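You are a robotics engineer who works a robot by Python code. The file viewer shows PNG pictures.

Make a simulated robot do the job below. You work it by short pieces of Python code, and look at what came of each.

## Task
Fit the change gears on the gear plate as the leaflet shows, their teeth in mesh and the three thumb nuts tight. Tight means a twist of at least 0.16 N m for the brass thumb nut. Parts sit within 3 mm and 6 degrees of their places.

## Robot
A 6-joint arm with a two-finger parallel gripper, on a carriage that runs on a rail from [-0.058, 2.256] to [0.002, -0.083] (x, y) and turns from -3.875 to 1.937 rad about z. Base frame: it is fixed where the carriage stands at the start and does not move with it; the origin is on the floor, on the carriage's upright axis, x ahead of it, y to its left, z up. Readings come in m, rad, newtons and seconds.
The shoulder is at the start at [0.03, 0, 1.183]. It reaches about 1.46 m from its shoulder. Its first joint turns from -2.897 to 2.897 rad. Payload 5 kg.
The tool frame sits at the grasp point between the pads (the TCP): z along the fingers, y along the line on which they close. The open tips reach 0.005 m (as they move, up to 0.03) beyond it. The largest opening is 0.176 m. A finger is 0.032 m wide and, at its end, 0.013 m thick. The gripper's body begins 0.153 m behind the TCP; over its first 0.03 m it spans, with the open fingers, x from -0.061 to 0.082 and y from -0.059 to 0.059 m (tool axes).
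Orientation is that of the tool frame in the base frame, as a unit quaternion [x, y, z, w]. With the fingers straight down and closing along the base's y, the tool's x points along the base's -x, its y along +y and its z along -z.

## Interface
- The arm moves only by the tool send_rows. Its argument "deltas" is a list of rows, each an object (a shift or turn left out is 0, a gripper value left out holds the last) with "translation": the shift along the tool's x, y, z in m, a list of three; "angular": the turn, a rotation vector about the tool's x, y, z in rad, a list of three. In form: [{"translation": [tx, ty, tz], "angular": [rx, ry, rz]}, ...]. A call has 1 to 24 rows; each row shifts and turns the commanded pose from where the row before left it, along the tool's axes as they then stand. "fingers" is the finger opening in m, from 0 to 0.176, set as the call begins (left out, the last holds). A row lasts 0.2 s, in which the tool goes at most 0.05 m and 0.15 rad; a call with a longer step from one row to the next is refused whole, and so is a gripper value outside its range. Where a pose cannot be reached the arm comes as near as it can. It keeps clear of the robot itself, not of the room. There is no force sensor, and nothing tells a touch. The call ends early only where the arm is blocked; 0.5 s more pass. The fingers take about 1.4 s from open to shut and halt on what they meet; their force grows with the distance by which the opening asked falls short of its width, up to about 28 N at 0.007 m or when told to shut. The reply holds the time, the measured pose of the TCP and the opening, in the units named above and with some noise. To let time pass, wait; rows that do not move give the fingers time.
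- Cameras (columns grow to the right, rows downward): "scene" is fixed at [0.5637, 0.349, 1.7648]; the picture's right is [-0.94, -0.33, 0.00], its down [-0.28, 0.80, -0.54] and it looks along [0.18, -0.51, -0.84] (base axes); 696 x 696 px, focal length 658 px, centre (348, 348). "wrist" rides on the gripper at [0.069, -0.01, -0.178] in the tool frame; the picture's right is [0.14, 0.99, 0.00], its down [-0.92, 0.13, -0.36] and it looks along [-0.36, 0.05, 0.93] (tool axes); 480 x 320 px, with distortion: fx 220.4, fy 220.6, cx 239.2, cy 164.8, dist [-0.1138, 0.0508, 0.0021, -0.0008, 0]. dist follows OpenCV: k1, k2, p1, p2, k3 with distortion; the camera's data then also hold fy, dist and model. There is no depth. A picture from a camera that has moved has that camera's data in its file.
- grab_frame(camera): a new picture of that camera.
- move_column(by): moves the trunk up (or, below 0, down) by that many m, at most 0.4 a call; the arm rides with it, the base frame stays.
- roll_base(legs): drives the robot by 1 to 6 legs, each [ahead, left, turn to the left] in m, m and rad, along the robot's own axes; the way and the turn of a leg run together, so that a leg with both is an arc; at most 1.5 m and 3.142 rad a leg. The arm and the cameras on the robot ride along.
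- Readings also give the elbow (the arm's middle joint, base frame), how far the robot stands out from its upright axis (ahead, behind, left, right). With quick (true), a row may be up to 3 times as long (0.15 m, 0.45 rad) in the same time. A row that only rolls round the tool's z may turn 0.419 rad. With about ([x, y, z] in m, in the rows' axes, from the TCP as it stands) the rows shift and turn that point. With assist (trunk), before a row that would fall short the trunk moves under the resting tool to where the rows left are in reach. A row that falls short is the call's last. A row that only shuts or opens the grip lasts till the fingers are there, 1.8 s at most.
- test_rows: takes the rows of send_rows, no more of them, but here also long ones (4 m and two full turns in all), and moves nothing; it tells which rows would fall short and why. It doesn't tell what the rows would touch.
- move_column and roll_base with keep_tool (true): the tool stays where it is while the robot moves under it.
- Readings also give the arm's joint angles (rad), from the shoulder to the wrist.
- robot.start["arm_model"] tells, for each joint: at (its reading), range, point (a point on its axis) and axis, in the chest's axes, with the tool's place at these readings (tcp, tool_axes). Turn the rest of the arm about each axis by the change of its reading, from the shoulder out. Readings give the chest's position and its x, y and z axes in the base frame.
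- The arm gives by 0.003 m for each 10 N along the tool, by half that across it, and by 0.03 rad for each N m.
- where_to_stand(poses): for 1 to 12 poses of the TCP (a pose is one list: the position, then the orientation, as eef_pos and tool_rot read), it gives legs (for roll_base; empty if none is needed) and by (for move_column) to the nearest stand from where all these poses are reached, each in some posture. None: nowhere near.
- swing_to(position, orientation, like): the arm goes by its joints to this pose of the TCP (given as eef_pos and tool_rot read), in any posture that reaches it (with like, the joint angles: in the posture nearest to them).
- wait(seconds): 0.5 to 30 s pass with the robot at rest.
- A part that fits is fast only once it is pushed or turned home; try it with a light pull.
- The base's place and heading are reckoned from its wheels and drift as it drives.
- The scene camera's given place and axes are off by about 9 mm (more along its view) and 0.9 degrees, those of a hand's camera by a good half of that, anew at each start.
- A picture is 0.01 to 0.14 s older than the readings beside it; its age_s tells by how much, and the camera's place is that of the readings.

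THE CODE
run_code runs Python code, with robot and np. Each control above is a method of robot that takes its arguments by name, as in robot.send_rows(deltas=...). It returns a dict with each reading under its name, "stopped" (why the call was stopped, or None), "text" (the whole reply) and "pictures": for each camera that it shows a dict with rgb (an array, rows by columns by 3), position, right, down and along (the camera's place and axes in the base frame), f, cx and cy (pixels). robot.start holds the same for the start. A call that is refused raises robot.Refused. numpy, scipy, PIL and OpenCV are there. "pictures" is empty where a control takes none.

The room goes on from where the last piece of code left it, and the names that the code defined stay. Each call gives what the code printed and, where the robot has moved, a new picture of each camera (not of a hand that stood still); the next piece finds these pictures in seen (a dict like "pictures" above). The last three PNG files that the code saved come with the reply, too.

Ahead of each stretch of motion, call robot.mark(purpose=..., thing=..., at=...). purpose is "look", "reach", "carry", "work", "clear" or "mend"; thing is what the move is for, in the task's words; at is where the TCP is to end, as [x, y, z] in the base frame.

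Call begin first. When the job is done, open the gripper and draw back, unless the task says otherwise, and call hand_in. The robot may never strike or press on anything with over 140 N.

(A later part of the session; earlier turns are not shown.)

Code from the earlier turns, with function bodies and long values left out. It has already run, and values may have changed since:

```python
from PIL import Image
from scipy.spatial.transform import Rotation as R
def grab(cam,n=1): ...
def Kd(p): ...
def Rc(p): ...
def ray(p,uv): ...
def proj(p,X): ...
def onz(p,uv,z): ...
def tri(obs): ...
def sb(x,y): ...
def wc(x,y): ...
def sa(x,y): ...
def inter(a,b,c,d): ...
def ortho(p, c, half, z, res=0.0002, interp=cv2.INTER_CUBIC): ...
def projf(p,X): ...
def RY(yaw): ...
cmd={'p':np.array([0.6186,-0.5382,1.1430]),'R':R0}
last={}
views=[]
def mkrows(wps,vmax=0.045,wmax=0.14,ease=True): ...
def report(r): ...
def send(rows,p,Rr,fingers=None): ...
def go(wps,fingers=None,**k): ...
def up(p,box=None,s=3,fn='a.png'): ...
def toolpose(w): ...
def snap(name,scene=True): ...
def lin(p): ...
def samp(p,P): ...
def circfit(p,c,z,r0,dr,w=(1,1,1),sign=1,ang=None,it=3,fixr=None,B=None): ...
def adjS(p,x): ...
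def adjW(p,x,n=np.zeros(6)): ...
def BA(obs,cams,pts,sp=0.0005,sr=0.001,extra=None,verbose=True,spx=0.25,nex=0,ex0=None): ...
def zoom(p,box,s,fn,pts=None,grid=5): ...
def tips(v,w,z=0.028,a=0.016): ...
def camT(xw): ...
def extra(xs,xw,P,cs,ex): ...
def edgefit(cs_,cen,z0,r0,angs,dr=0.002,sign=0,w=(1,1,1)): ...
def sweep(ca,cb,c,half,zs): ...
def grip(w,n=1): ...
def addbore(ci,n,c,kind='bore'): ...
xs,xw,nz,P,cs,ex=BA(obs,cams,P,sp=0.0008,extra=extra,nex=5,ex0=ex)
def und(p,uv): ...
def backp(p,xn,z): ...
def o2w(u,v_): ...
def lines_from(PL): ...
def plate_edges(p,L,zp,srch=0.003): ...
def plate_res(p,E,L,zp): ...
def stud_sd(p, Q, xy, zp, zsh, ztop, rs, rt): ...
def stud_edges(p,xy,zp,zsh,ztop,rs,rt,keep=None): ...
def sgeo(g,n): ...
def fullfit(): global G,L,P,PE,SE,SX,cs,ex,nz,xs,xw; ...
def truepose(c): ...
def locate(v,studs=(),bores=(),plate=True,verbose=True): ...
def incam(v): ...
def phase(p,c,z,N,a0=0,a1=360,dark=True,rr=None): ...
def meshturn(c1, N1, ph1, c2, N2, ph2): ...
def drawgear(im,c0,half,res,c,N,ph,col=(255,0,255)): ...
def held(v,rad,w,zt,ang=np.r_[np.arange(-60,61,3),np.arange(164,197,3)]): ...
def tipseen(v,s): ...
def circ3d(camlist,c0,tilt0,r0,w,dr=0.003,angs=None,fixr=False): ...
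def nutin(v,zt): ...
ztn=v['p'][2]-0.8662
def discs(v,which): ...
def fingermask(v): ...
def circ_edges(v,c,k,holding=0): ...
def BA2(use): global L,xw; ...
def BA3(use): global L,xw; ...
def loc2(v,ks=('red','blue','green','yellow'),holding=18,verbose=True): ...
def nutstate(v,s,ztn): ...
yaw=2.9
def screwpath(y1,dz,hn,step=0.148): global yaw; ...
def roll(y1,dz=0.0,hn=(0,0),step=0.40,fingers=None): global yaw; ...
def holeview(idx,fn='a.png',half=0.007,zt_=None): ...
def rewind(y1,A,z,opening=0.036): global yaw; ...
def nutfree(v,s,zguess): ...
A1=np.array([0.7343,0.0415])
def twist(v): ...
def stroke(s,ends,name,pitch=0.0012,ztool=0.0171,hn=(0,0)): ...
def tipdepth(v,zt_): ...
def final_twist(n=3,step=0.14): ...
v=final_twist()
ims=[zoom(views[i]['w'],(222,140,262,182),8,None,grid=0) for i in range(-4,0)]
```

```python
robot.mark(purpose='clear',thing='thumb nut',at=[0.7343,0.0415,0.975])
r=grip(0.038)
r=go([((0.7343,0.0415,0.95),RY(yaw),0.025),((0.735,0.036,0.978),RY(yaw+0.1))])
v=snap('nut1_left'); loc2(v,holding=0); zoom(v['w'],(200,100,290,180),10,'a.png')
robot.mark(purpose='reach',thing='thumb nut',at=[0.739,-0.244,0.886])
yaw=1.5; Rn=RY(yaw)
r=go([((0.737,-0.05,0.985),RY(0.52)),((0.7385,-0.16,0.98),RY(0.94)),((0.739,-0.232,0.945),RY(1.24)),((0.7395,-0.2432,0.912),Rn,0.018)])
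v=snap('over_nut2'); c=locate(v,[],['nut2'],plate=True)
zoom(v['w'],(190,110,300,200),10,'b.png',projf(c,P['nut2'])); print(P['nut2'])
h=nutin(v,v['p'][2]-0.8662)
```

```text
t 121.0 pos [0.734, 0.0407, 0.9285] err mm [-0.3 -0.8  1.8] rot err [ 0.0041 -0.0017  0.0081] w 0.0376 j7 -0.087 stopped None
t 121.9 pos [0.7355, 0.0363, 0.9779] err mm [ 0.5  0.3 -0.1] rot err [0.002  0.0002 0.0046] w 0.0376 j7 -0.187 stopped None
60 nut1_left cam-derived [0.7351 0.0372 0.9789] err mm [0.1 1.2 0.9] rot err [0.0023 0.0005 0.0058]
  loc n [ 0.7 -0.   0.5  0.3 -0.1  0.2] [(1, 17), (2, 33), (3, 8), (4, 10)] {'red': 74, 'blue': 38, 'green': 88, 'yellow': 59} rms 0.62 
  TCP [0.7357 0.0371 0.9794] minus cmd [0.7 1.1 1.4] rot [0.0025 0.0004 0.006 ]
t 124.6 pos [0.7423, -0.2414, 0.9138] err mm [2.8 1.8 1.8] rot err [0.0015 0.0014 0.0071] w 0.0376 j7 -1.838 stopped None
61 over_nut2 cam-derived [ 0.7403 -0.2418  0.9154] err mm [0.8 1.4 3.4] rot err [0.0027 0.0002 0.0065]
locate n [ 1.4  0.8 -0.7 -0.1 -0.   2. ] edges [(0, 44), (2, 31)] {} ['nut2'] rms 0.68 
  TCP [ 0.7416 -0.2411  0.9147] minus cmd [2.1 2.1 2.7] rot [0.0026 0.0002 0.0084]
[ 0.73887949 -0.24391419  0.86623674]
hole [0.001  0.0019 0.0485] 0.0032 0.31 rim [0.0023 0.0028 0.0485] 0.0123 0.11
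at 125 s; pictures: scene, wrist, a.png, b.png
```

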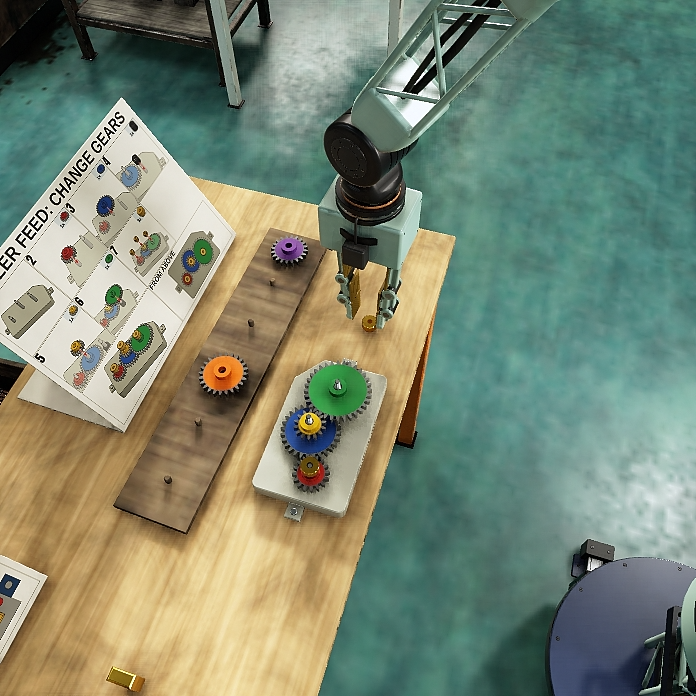

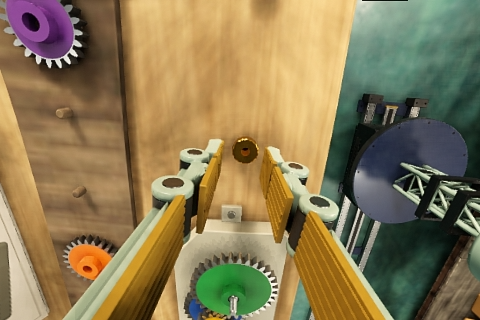

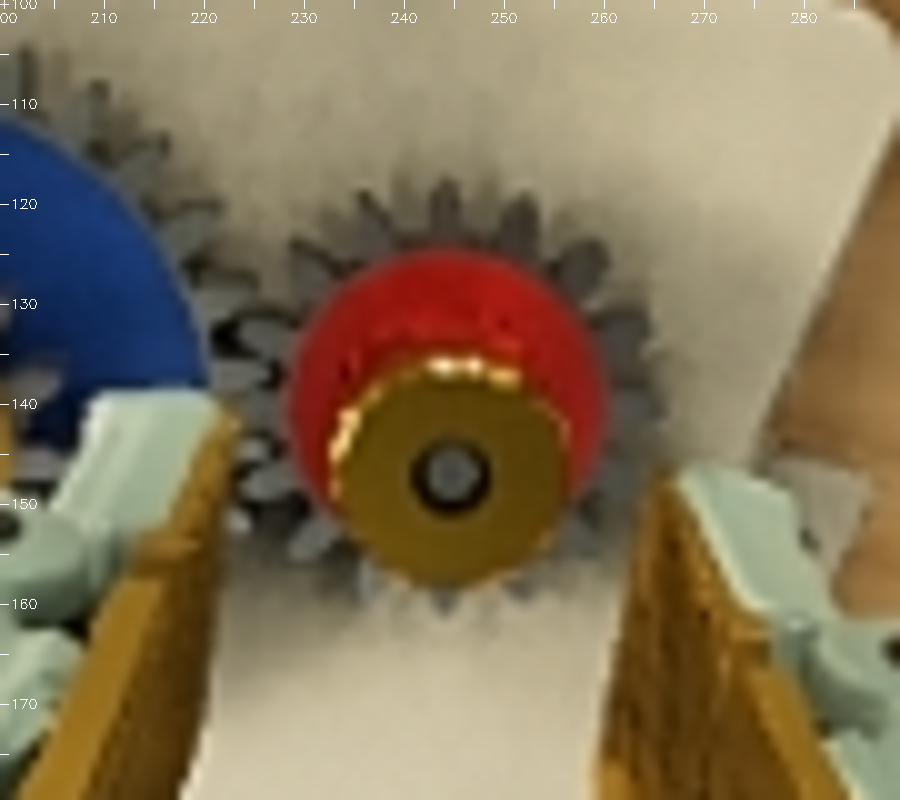

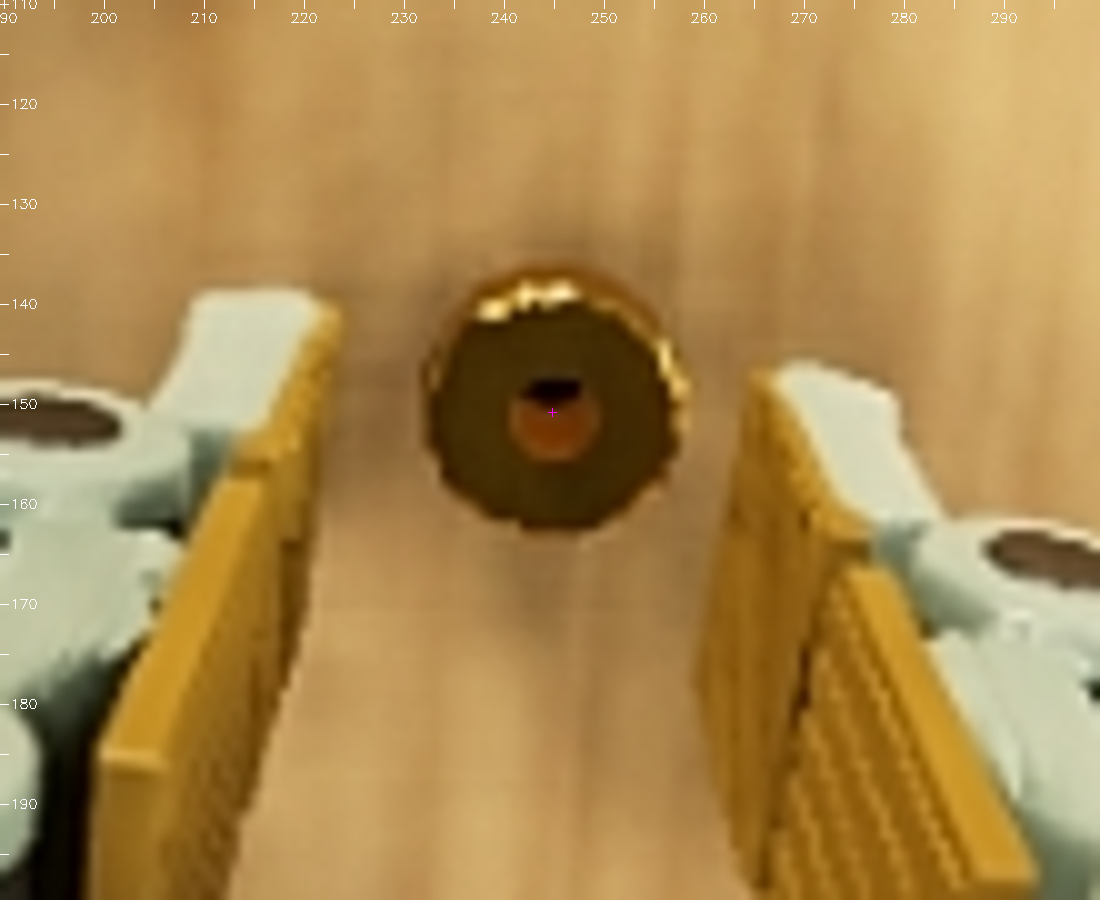

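```python
r=go([((0.7373,-0.2450,0.898),Rn,0.02),((0.7373,-0.2450,0.8840),Rn,0.008)])
v=snap('at_nut2'); c=locate(v,[],[],plate=True)
ztn=v['p'][2]-0.8662; h=nutin(v,ztn)
zoom(v['w'],(210,130,280,195),12,'a.png',projf(incam(v),[0,0,ztn]))
```

```text
t 125.7 pos [0.7404, -0.2449, 0.8861] err mm [3.1 0.1 2.1] rot err [ 0.0027 -0.0029  0.0058] w 0.0376 j7 -1.841 stopped None
62 at_nut2 cam-derived [ 0.737  -0.2455  0.8873] err mm [-0.3 -0.5  3.3] rot err [ 0.0027 -0.0011  0.0053]
locate n [ 1.7  0.  -1.1 -0.2 -0.  -0.2] edges [(0, 30), (2, 17)] {} [] rms 0.49 
  TCP [ 0.7387 -0.2455  0.8862] minus cmd [ 1.4 -0.5  2.2] rot [ 0.0025 -0.0011  0.0051]
hole [-0.0009  0.0002  0.02  ] 0.0042 0.14 rim [-0.0007 -0.      0.02  ] 0.0124 0.09
at 126 s; pictures: scene, wrist, a.png
```

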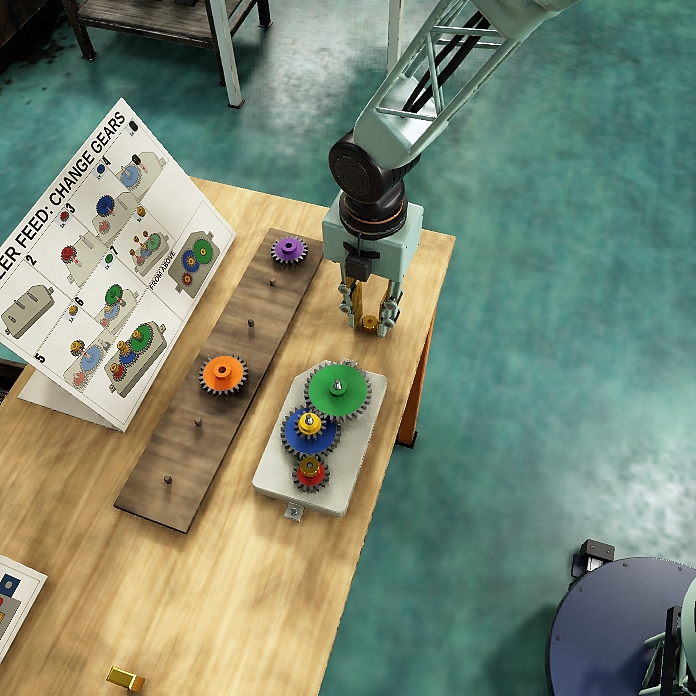

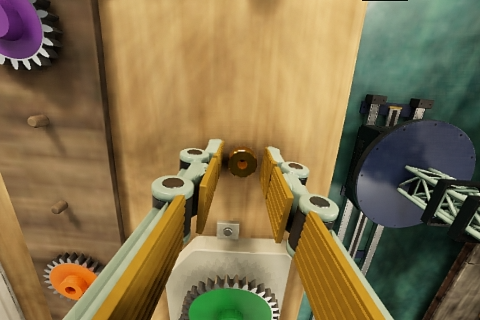

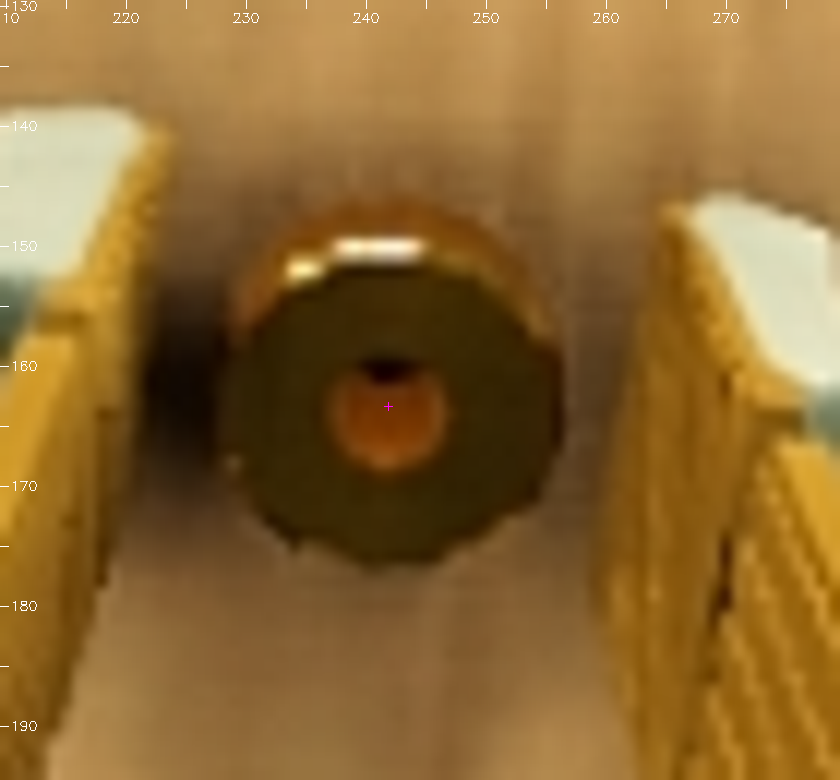

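```python
r=go([(cmd['p']+Rn.apply([-0.0006,0,0]),Rn)],fingers=0.0)
if last['width']>0.028: r=grip(0.0)
vg=snap('nut2_grip'); h=nutin(vg,ztn)
robot.mark(purpose='carry',thing='thumb nut',at=[0.7583,-0.0215,0.956])
p0=cmd['p'].copy(); yaw=2.87
r=go([(p0+[0,0.002,0.03],RY(1.62),0.03),((0.742,-0.205,0.97),RY(1.9)),((0.749,-0.125,0.995),RY(2.3)),((0.756,-0.04,0.995),RY(2.72)),((0.7575,-0.0213,0.982),RY(yaw),0.02),((0.7575,-0.0213,0.970),RY(yaw),0.008)])
v=snap('nut_over_s2'); c=loc2(v); d=nutstate(v,'s2',ztn)
zoom(v['w'],(150,90,350,210),7,'b.png',projf(incam(v),[0,0,ztn]))
```

```text
t 126.5 pos [0.7403, -0.2449, 0.886] err mm [ 3.  -0.5  2. ] rot err [0.     0.     0.0058] w 0.0258 j7 -1.84 stopped None
63 nut2_grip cam-derived [ 0.7369 -0.2455  0.8872] err mm [-0.4 -1.1  3.2] rot err [ 0.0025 -0.0008  0.0054]
hole [-0.0008 -0.0001  0.02  ] 0.0043 0.14 rim [-0.0007  0.0001  0.02  ] 0.0124 0.09
t 129.8 pos [0.7569, -0.0227, 0.9711] err mm [-0.6 -1.4  1.1] rot err [ 0.004  -0.0005  0.0068] w 0.0258 j7 -2.915 stopped None
64 nut_over_s2 cam-derived [ 0.755  -0.0241  0.9724] err mm [-2.5 -2.8  2.4] rot err [0.0041 0.0016 0.0074]
  loc n [ 2.9  1.9 -0.3  0.2 -0.2 -0.8] [(0, 24), (1, 15), (3, 12), (4, 12)] {'red': 17, 'blue': 37, 'green': 60, 'yellow': 31} rms 0.32 
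  TCP [ 0.758  -0.0223  0.9721] minus cmd [ 0.5 -1.   2.1] rot [0.0043 0.0014 0.0066]
hole [-0.0011 -0.0002  0.02  ] 0.004 0.13 rim [-0.0011 -0.0002  0.02  ] 0.0127 0.08
  nut bottom minus tip (mm) [-1.46 -0.04  4.92]
at 130 s; pictures: scene, wrist, b.png
```

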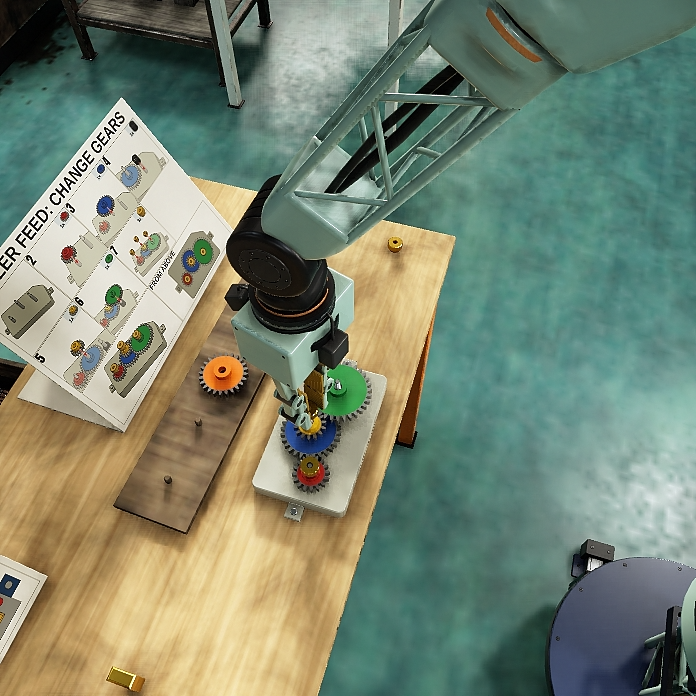

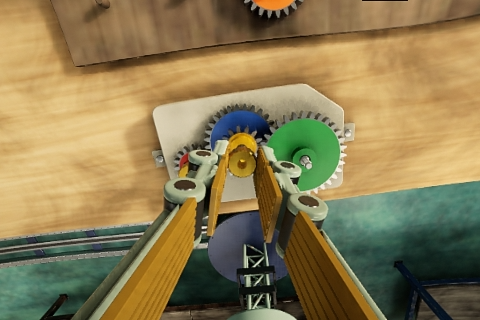

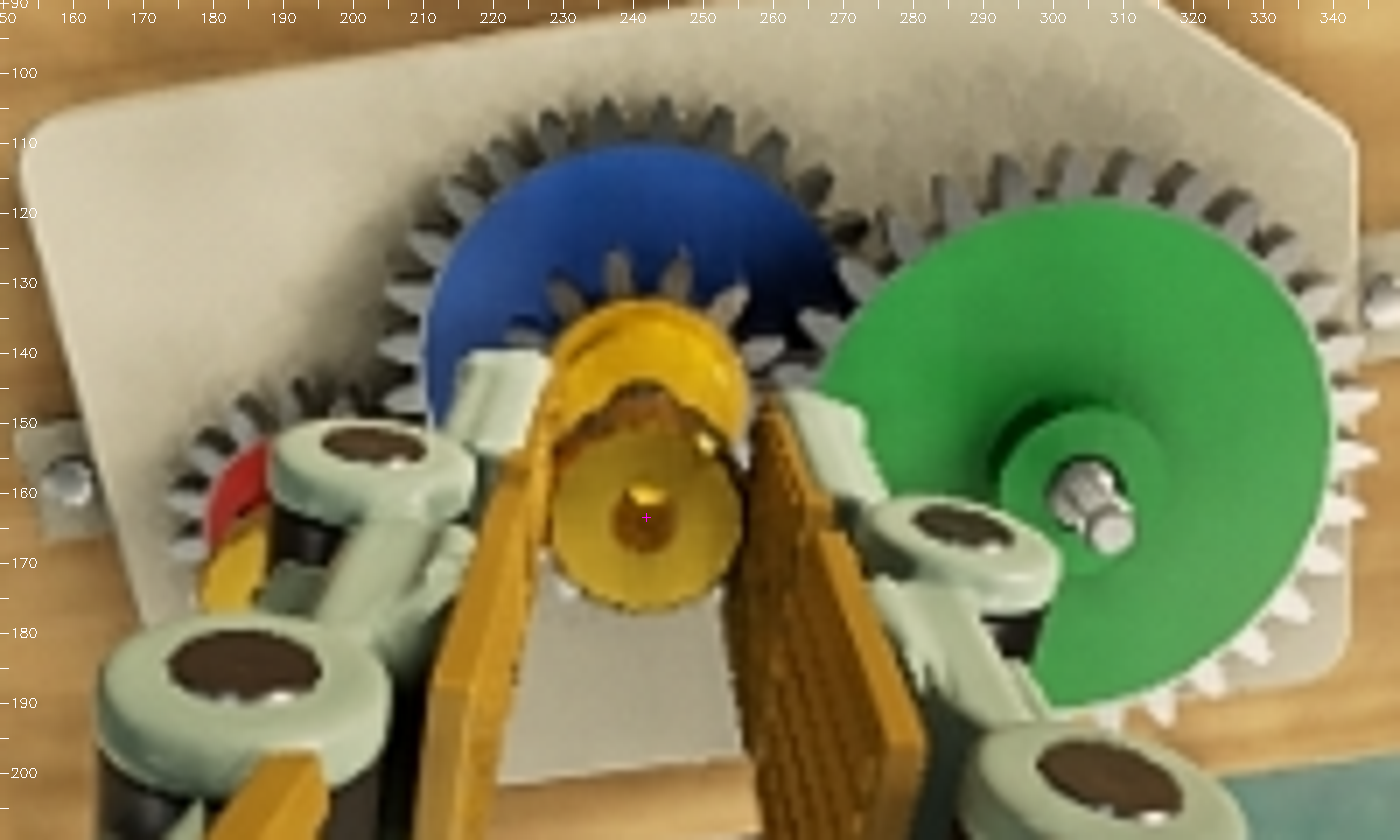

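```python
r=go([((0.7587,-0.0212,0.9662),RY(yaw),0.002)])
v=snap('nut2_tip'); c=loc2(v); d=nutstate(v,'s2',ztn)
zoom(v['w'],(210,120,280,195),12,'b.png',projf(incam(v),[0,0,ztn]))
```

```text
t 130.6 pos [0.7579, -0.0235, 0.9677] err mm [-0.8 -2.3  1.5] rot err [0.0042 0.0014 0.0068] w 0.0258 j7 -2.913 stopped None
65 nut2_tip cam-derived [ 0.7578 -0.0233  0.9676] err mm [-0.9 -2.1  1.4] rot err [0.0034 0.0017 0.0066]
  loc n [ 1.5  1.5  0.2  0.2 -0.4 -0.3] [(0, 26), (1, 15), (3, 12), (4, 12)] {'red': 18, 'blue': 35, 'green': 57, 'yellow': 28} rms 0.33 
  TCP [ 0.7594 -0.0218  0.9677] minus cmd [ 0.7 -0.6  1.5] rot [0.0036 0.0013 0.0063]
hole [-0.0008 -0.0002  0.02  ] 0.0043 0.06 rim [-0.001  -0.0003  0.02  ] 0.0127 0.14
  nut bottom minus tip (mm) [0.27 0.27 0.52]
at 131 s; pictures: scene, wrist, b.png
```

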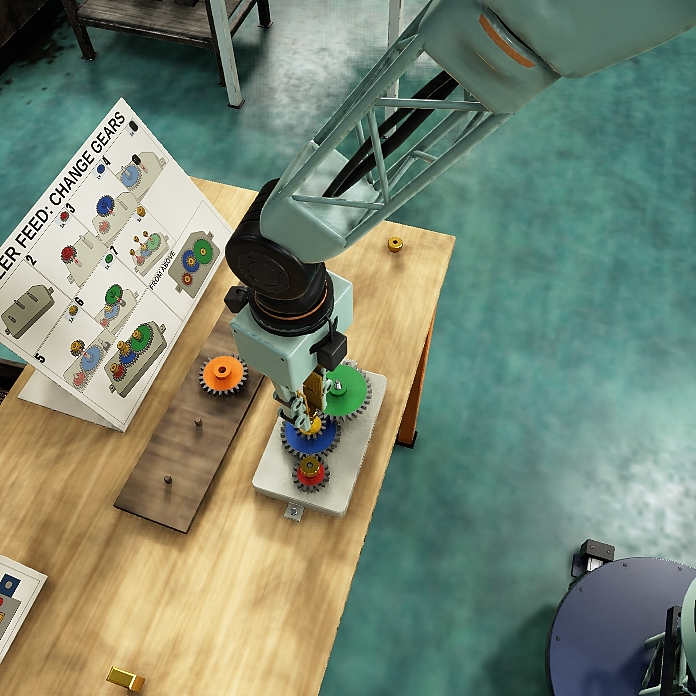

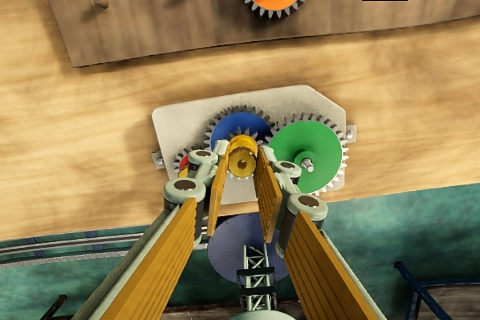

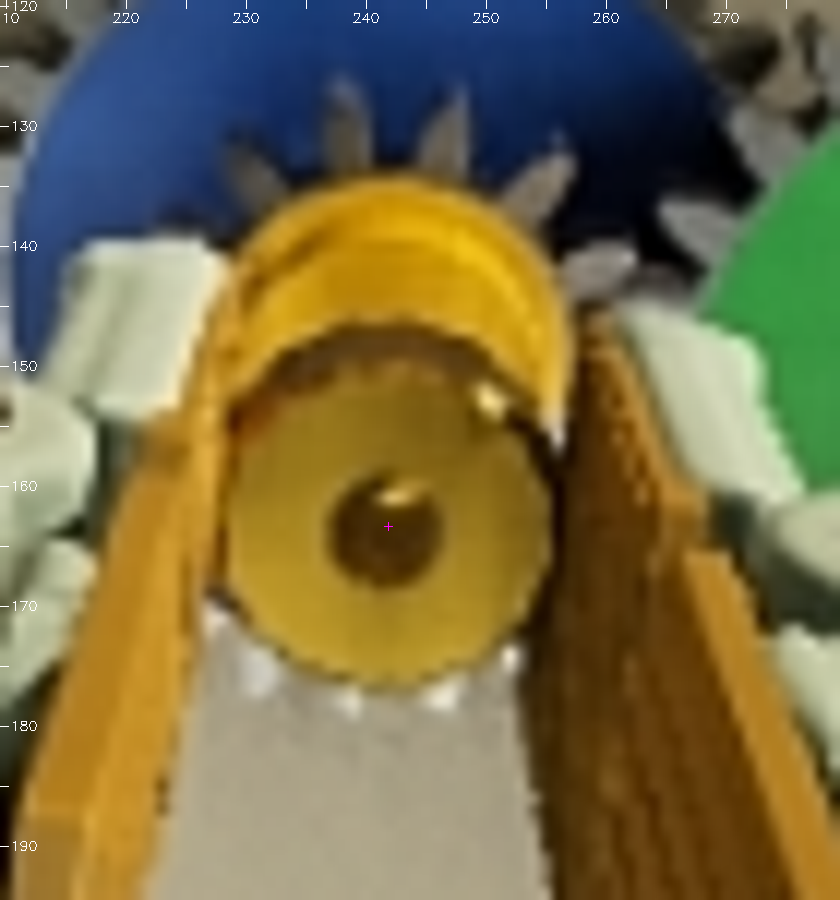

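```python
r=go([((0.7585,-0.0213,0.9622),RY(yaw),0.002),((0.7585,-0.0213,0.9531),RY(yaw),0.0031)])
v=snap('nut2_in'); c=loc2(v); d=nutstate(v,'s2',ztn); tipdepth(v,ztn)
zoom(v['w'],(210,120,280,195),12,'b.png',projf(incam(v),[0,0,ztn]))
```

```text
t 132.1 pos [0.7586, -0.0228, 0.9558] err mm [ 0.1 -1.5  2.7] rot err [ 0.002  -0.0003  0.0068] w 0.0253 j7 -2.911 stopped None
66 nut2_in cam-derived [ 0.7567 -0.0228  0.9564] err mm [-1.8 -1.5  3.3] rot err [0.0028 0.0027 0.0062]
  loc n [ 2.5  0.9 -0.3 -0.1 -0.3 -0.1] [(0, 23), (1, 14), (3, 12), (4, 10)] {'red': 19, 'blue': 36, 'green': 53, 'yellow': 25} rms 0.33 
  TCP [ 0.7591 -0.0219  0.9562] minus cmd [ 0.6 -0.6  3.1] rot [0.0027 0.0024 0.006 ]
hole [-0.0006 -0.0002  0.02  ] 0.0043 0.01 rim [-0.0004  0.0006  0.02  ] 0.0132 0.16
  nut bottom minus tip (mm) [  0.14   0.12 -11.05]
  hole [-0.0006 -0.0002  0.02  ] 0.004 tip [ 0.0021 -0.0007  0.02  ] depth ~ 7.1
at 132 s; pictures: scene, wrist, b.png
```

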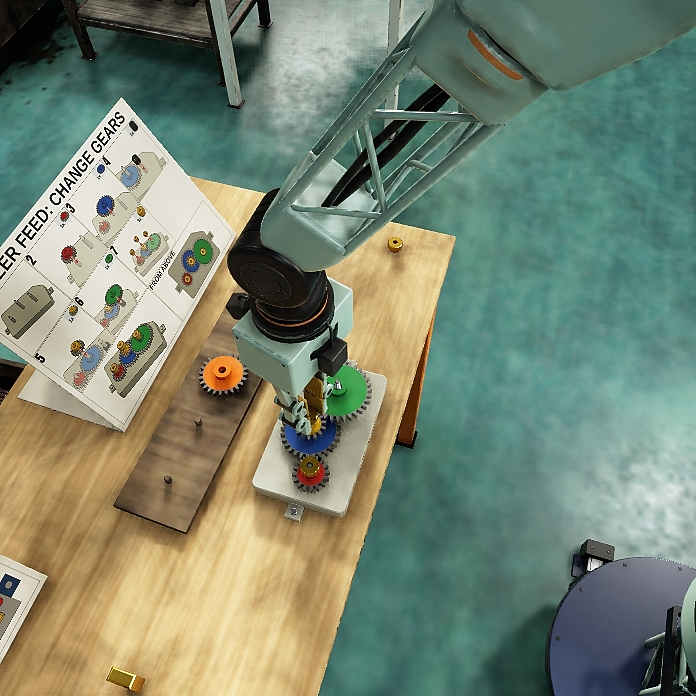

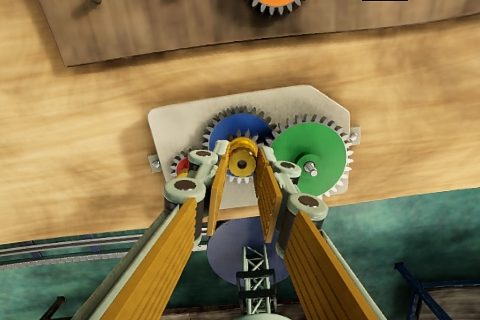

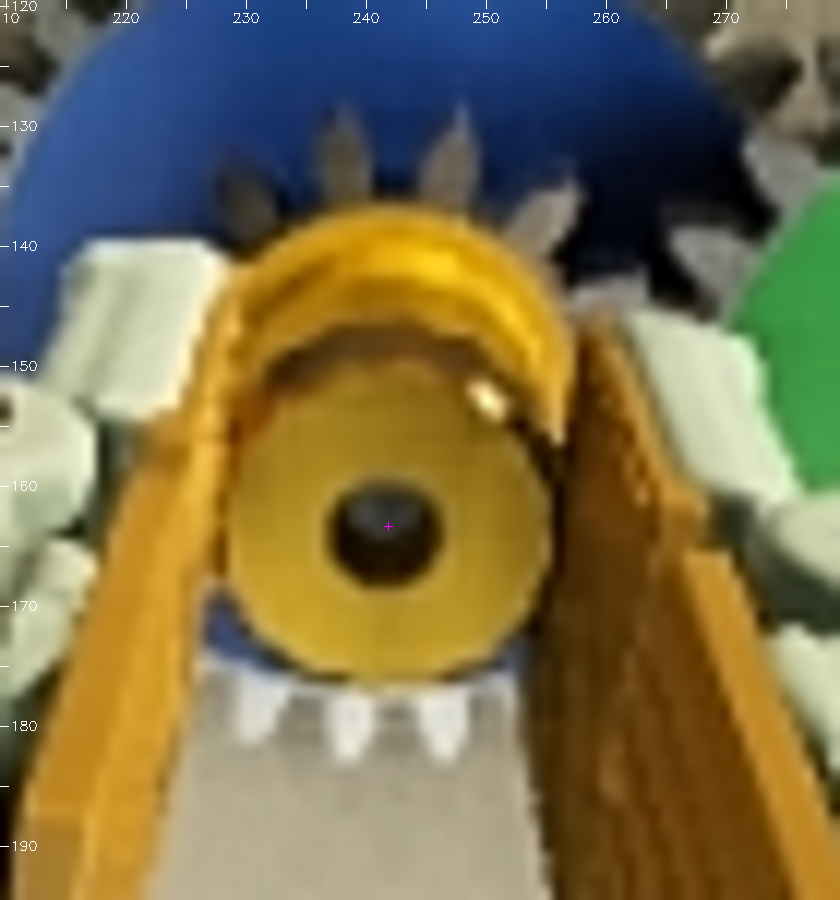

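```python
robot.mark(purpose='work',thing='thumb nut',at=[0.7583,-0.0215,0.950])
hn=(-0.0006,-0.0002)
A2=(cmd['p']+cmd['R'].apply([hn[0],hn[1],0]))[:2]; print(A2)
r=roll(-2.93,-0.0011,hn)
v=snap('nut2_s1'); loc2(v); twist(v); tipdepth(v,ztn)
A2=np.array([0.7580,-0.0208])
r=rewind(2.87,A2,cmd['p'][2]+0.0005)
v=snap('nut2_open1'); loc2(v); nutfree(v,'s2',0.935); tipdepth(v,0.0185)
```

```text
[ 0.75797565 -0.02094637]
t 136.5 pos [0.7588, -0.0218, 0.955] err mm [ 0.2 -0.8  3. ] rot err [0.002  0.0002 0.0009] w 0.0253 j7 2.894 stopped None
67 nut2_s1 cam-derived [ 0.7574 -0.0223  0.9542] err mm [-1.2 -1.3  2.2] rot err [ 0.001   0.0012 -0.0001]
  loc n [ 1.8  0.9  0.6  0.6 -0.3  0.5] [(0, 24), (1, 26), (3, 12)] {'red': 45, 'blue': 44, 'green': 33, 'yellow': 25} rms 0.34 
  TCP [ 0.7592 -0.0214  0.9548] minus cmd [ 0.6 -0.4  2.8] rot [0.0016 0.0008 0.0004]
  twist lag -0.0001 0.0009 width 0.0253
  hole [-0.0007 -0.0002  0.02  ] 0.0041 tip [ 0.0015 -0.0005  0.02  ] depth ~ 5.7
t 137.2 pos [0.7582, -0.0223, 0.9547] err mm [-0.4 -1.3  2.7] rot err [ 0.0022 -0.0018  0.0069] w 0.0361 j7 2.885 stopped None
t 141.5 pos [0.7578, -0.0218, 0.955] err mm [-0.2 -1.   2.5] rot err [-0.004   0.0005  0.0149] w 0.0361 j7 -2.902 stopped None
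68 nut2_open1 cam-derived [ 0.7565 -0.0233  0.955 ] err mm [-1.5 -2.5  2.5] rot err [-0.0045  0.0023  0.0112]
  loc n [ 2.3  1.4 -0.2  0.2 -0.3 -0.4] [(0, 31), (1, 13), (3, 12), (4, 9)] {'red': 12, 'blue': 35, 'green': 51, 'yellow': 37} rms 0.33 
  TCP [ 0.7588 -0.022   0.9548] minus cmd [ 0.8 -1.2  2.3] rot [-0.0044  0.002   0.0108]
  hole on axis: top z 0.9345 side [0.01 0.13] 0.0042 0.09 axis in tool [-0.0005 -0.0004  0.0203]
  hole [ 0.0003 -0.0006  0.0185] 0.004 tip [ 0.0024 -0.0011  0.0185] depth ~ 5.5
at 142 s; pictures: scene, wrist
```

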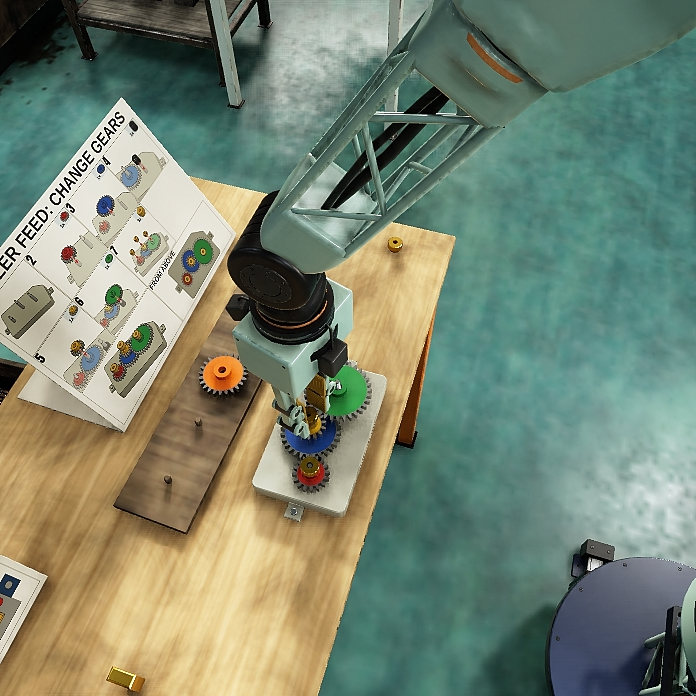

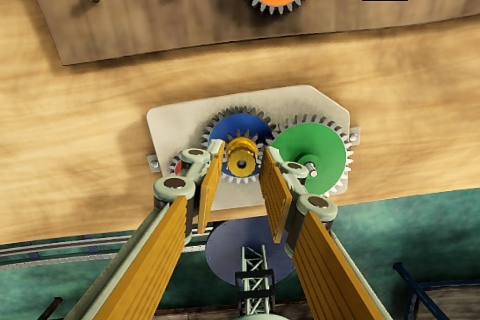

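```python
r=grip(0.0); print(stroke('s2',[-2.93],'nut2_s2',ztool=0.0195))
r=rewind(2.87,A2,cmd['p'][2]); r=grip(0.0); print(stroke('s2',[-2.93],'nut2_s3',ztool=0.0195))
zoom(views[-1]['w'],(210,120,280,195),12,'b.png')
```

```text
t 142.3 pos [0.7587, -0.0234, 0.9544] err mm [ 0.7 -2.6  1.9] rot err [-0.004   0.0005  0.013 ] w 0.0261 j7 -2.902 stopped None
t 146.7 pos [0.7592, -0.0216, 0.9533] err mm [ 1.2 -0.8  1.9] rot err [ 0.0022 -0.0018  0.0069] w 0.0258 j7 2.89 stopped None
69 nut2_s2 cam-derived [ 0.7562 -0.023   0.9537] err mm [-1.8 -2.2  2.3] rot err [ 0.0006 -0.001   0.0047]
  twist lag 0.0047 0.0069 width 0.0258
  hole [-0.0001 -0.0001  0.0195] 0.004 tip [ 0.0015 -0.0005  0.0195] depth ~ 3.9
  TCP [ 0.7588 -0.0215  0.9536] [ 0.8 -0.7  2.2]
False
t 147.5 pos [0.7592, -0.0216, 0.9533] err mm [ 1.2 -0.8  1.9] rot err [ 0.0022 -0.0018  0.0049] w 0.036 j7 2.892 stopped None
t 151.7 pos [0.7584, -0.0209, 0.9536] err mm [ 0.4 -0.1  2.2] rot err [-0.0057  0.0028  0.013 ] w 0.036 j7 -2.902 stopped None
t 152.5 pos [0.7583, -0.0214, 0.9536] err mm [ 0.3 -0.6  2.2] rot err [-0.0057  0.0028  0.013 ] w 0.0256 j7 -2.901 stopped None
t 156.9 pos [0.7568, -0.022, 0.9504] err mm [-1.2 -1.2  0.1] rot err [ 0.0022 -0.0018  0.0128] w 0.0255 j7 2.882 stopped None
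70 nut2_s3 cam-derived [ 0.7568 -0.0247  0.9526] err mm [-1.2 -3.9  2.4] rot err [ 0.0032 -0.0012  0.0137]
  twist lag 0.0137 0.0128 width 0.0255
  hole [ 0.0001 -0.0001  0.0195] 0.0041 tip [ 0.0012 -0.0004  0.0195] depth ~ 3.0
  TCP [ 0.7586 -0.0217  0.9526] [ 0.6 -0.9  2.3]
True
at 157 s; pictures: scene, wrist, b.png
```

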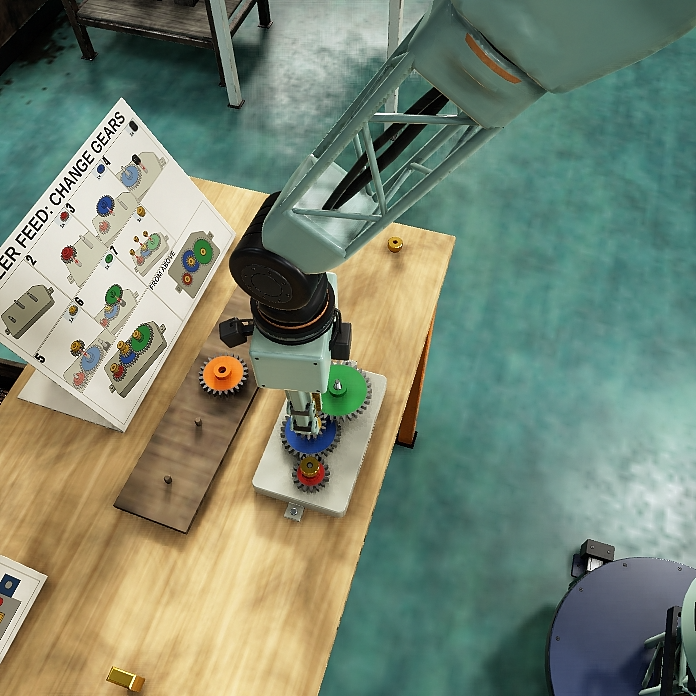

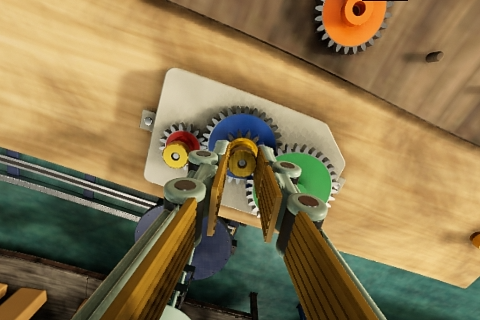

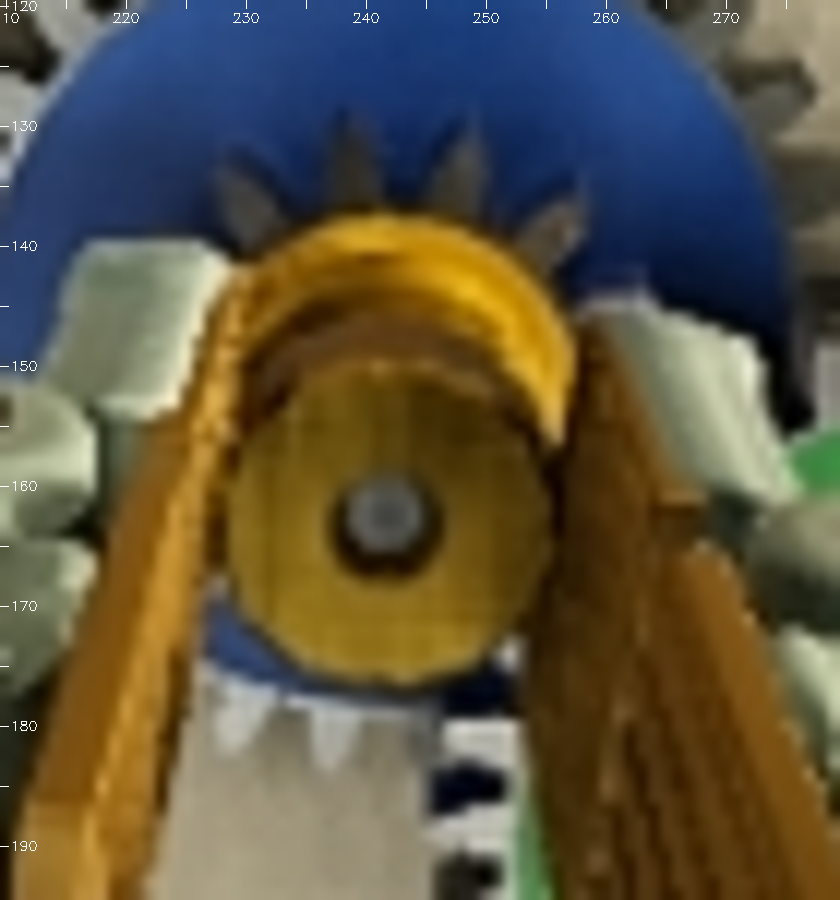

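```python
def stroke(s,ends,name,pitch=0.0012,ztool=0.0171,hn=(0,0),lim=0.018):
    w0=last['width']
    for y1 in ends:
        roll(y1,round(-pitch*abs(y1-yaw)/6.283,5),hn)
        v=snap(name); loc2(v,verbose=False); t=twist(v); tipdepth(v,ztool)
        print('  TCP',v['p'].round(4),((v['p']-v['cmd'][0])*1000).round(1))
        if t>lim or v['width']>w0+0.0006: return True
    return False
r=rewind(2.87,A2,cmd['p'][2]); r=grip(0.0); print(stroke('s2',[0.0,-2.93],'nut2_s4',ztool=0.0195))
zoom(views[-1]['w'],(210,120,280,195),12,'b.png')
```

```text
t 157.5 pos [0.7569, -0.0219, 0.9504] err mm [-1.1 -1.1  0.1] rot err [0.     0.     0.0128] w 0.0358 j7 2.883 stopped None
t 161.8 pos [0.757, -0.0218, 0.9503] err mm [-1. -1.  0.] rot err [0.0025 0.0037 0.0107] w 0.0358 j7 -2.916 stopped None
t 162.3 pos [0.7569, -0.022, 0.9503] err mm [-1.1 -1.2  0. ] rot err [0.0005 0.004  0.0107] w 0.0256 j7 -2.915 stopped None
t 164.8 pos [0.7568, -0.0224, 0.9515] err mm [-1.2 -1.6  1.8] rot err [-0.002 -0.002  0.008] w 0.0256 j7 -0.035 stopped None
71 nut2_s4 cam-derived [ 0.758  -0.0213  0.9526] err mm [ 0.  -0.5  2.8] rot err [-0.0014 -0.0041  0.0101]
  twist lag 0.0101 0.008 width 0.0256
  hole [-0.0001 -0.0001  0.0195] 0.0041 tip [ 0.0009 -0.0003  0.0195] depth ~ 2.6
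  TCP [ 0.7582 -0.0213  0.9516] [ 0.2 -0.5  1.9]
t 167.4 pos [0.7578, -0.0212, 0.9509] err mm [-0.2 -0.4  1.7] rot err [-0.0002  0.002   0.0088] w 0.0256 j7 2.89 stopped None
72 nut2_s4 cam-derived [ 0.7561 -0.0243  0.9505] err mm [-1.9 -3.5  1.4] rot err [-0.0009  0.0031  0.0093]
  twist lag 0.0093 0.0088 width 0.0256
  hole [-0.     -0.0001  0.0195] 0.004 tip [ 0.0008 -0.0003  0.0195] depth ~ 2.0
  TCP [ 0.7587 -0.0214  0.9513] [ 0.7 -0.6  2.1]
False
at 167 s; pictures: scene, wrist, b.png
```

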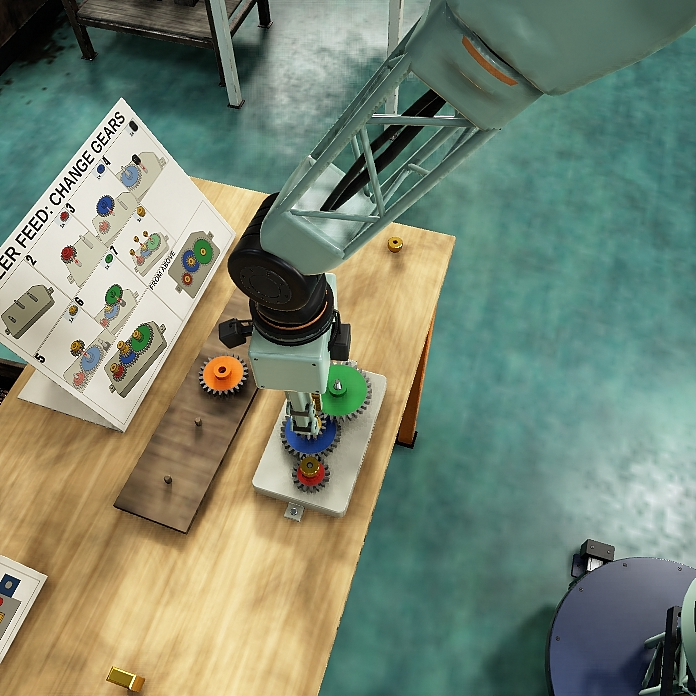

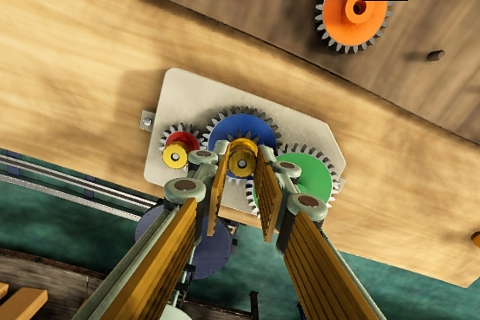

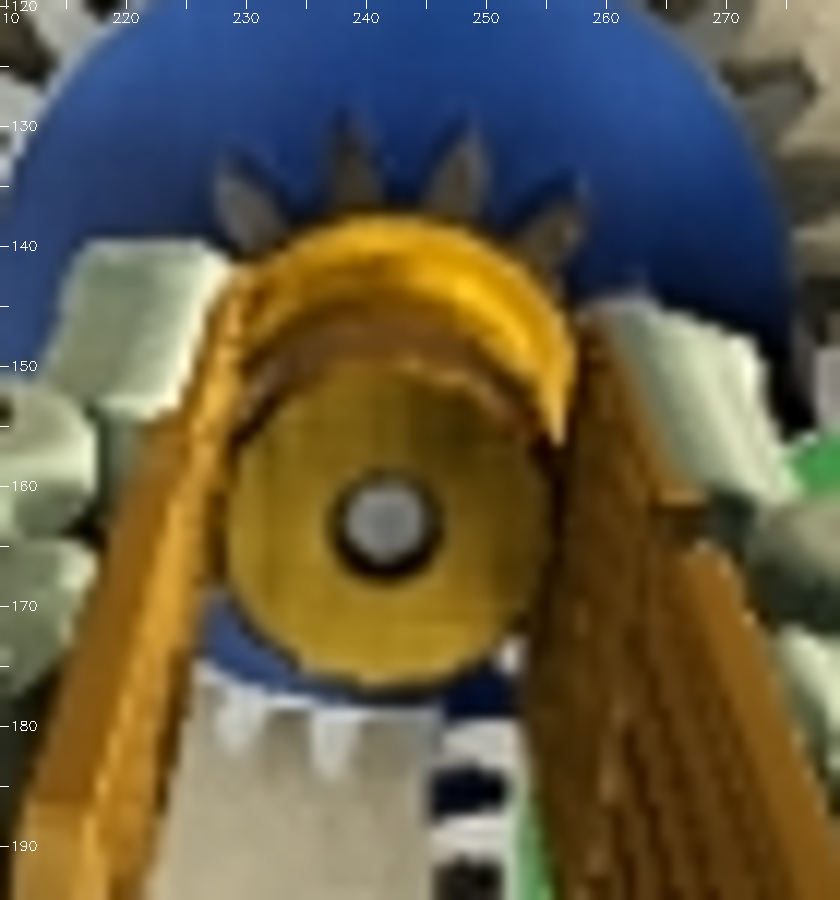

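```python
r=rewind(2.87,A2,cmd['p'][2]); r=grip(0.0)
print(stroke('s2',[0.6],'nut2_s5',ztool=0.0195))
v=final_twist(3)
```

```text
t 167.9 pos [0.7578, -0.0212, 0.9509] err mm [-0.2 -0.4  1.7] rot err [-0.0002  0.002   0.0088] w 0.0361 j7 2.892 stopped None
t 172.1 pos [0.7574, -0.0215, 0.9511] err mm [-0.6 -0.7  1.9] rot err [-0.002   0.0003  0.0149] w 0.0361 j7 -2.916 stopped None
t 172.9 pos [0.7575, -0.0211, 0.951] err mm [-0.5 -0.3  1.8] rot err [-0.     -0.      0.0149] w 0.0259 j7 -2.916 stopped None
t 175.1 pos [0.7575, -0.0213, 0.9506] err mm [-0.5 -0.5  1.9] rot err [0.     0.     0.0157] w 0.0259 j7 -0.644 stopped None
73 nut2_s5 cam-derived [ 0.7565 -0.0208  0.9516] err mm [-1.5  0.   2.8] rot err [-0.0007 -0.0023  0.0161]
  twist lag 0.0161 0.0157 width 0.0259
  hole [-0.0002 -0.0003  0.0195] 0.0041 tip [ 0.0003 -0.0004  0.0195] depth ~ 1.3
  TCP [ 0.7581 -0.0216  0.9506] [ 0.1 -0.8  1.9]
False
t 175.6 pos [0.7575, -0.0212, 0.9505] err mm [-0.5 -0.4  1.8] rot err [-0.0019 -0.0005  0.0164] w 0.0264 j7 -0.503 stopped None
74 twist cam-derived [ 0.7574 -0.0214  0.951 ] err mm [-0.6 -0.6  2.3] rot err [-0.001  -0.0016  0.0162]
  twist lag 0.0162 0.0164 width 0.0264
t 176.1 pos [0.7583, -0.0214, 0.9511] err mm [ 0.3 -0.6  2.4] rot err [-0.002  -0.0003  0.0096] w 0.0264 j7 -0.358 stopped None
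75 twist cam-derived [ 0.7582 -0.0218  0.9511] err mm [ 0.2 -1.   2.4] rot err [-0.0008 -0.0041  0.0124]
  twist lag 0.0124 0.0096 width 0.0264
t 176.6 pos [0.7584, -0.0213, 0.951] err mm [ 0.4 -0.5  2.3] rot err [-0.002  -0.0002  0.0164] w 0.0257 j7 -0.223 stopped None
76 twist cam-derived [ 0.7576 -0.0215  0.9508] err mm [-0.4 -0.7  2.1] rot err [-0.0015 -0.0027  0.0143]
  twist lag 0.0143 0.0164 width 0.0257
at 177 s; pictures: scene, wrist
```

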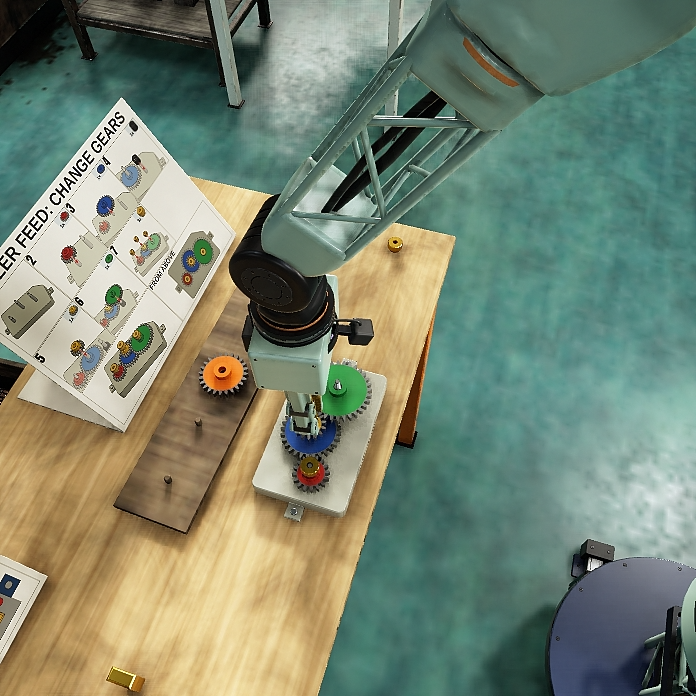

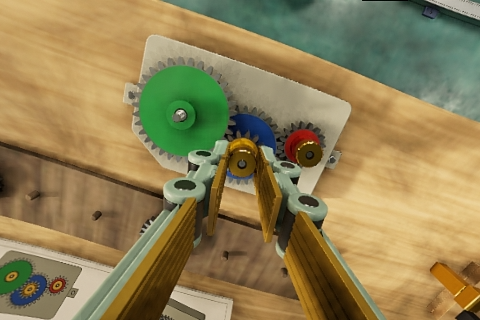

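```python
robot.mark(purpose='clear',thing='thumb nut',at=[0.758,-0.021,0.99])
r=grip(0.038)
r=go([((0.758,-0.0208,0.968),RY(yaw),0.025),((0.758,-0.028,0.992),RY(yaw+0.1))])
v=snap('nut2_left'); loc2(v,holding=0); zoom(v['w'],(160,90,330,190),8,'a.png')
robot.mark(purpose='reach',thing='thumb nut',at=[0.749,-0.423,0.886])
yaw=1.7; Rn=RY(yaw)
r=go([((0.756,-0.115,0.995),RY(0.56)),((0.752,-0.29,0.98),RY(1.12)),((0.749,-0.405,0.945),RY(1.5)),((0.7482,-0.4225,0.911),Rn,0.018)])
v=snap('over_nut1'); c=locate(v,[],['nut1'],plate=False)
zoom(v['w'],(190,110,300,200),10,'b.png',projf(c,P['nut1'])); print(P['nut1'])
h=nutin(v,v['p'][2]-0.8662)
```

```text
t 177.1 pos [0.7584, -0.0214, 0.951] err mm [ 0.4 -0.6  2.3] rot err [-0.002  -0.0002  0.0164] w 0.0378 j7 -0.223 stopped None
t 178.0 pos [0.7585, -0.0289, 0.9933] err mm [ 0.5 -0.9  1.3] rot err [-0.0031 -0.0065  0.0151] w 0.0378 j7 -0.332 stopped None
77 nut2_left cam-derived [ 0.7582 -0.0297  0.9941] err mm [ 0.2 -1.7  2.1] rot err [-0.0009 -0.0068  0.0121]
  loc n [ 0.3  1.4 -0.7  0.2  0.   1. ] [(0, 68), (1, 16), (2, 20), (3, 12), (4, 15)] {'red': 68, 'blue': 47, 'green': 84, 'yellow': 61} rms 0.44 
  TCP [ 0.7585 -0.0283  0.9934] minus cmd [ 0.5 -0.3  1.4] rot [-0.0007 -0.0068  0.0132]
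t 180.8 pos [0.7517, -0.4233, 0.9127] err mm [ 3.5 -0.8  1.7] rot err [0.004  0.0045 0.0081] w 0.0378 j7 -2.241 stopped None
78 over_nut1 cam-derived [ 0.7497 -0.4244  0.9138] err mm [ 1.5 -1.9  2.8] rot err [0.0039 0.0039 0.0077]
locate n [ 1.7 -0.3 -0.2 -0.  -0.1 -0. ] edges [] {} ['nut1'] rms 0.76 
  TCP [ 0.7514 -0.4246  0.9137] minus cmd [ 3.2 -2.1  2.7] rot [0.0039 0.0038 0.0077]
[ 0.74896002 -0.42247385  0.86618096]
hole [0.0001 0.0015 0.0475] 0.0021 0.17 rim [-0.0006  0.0021  0.0475] 0.0142 0.13
at 181 s; pictures: scene, wrist, a.png, b.png
```

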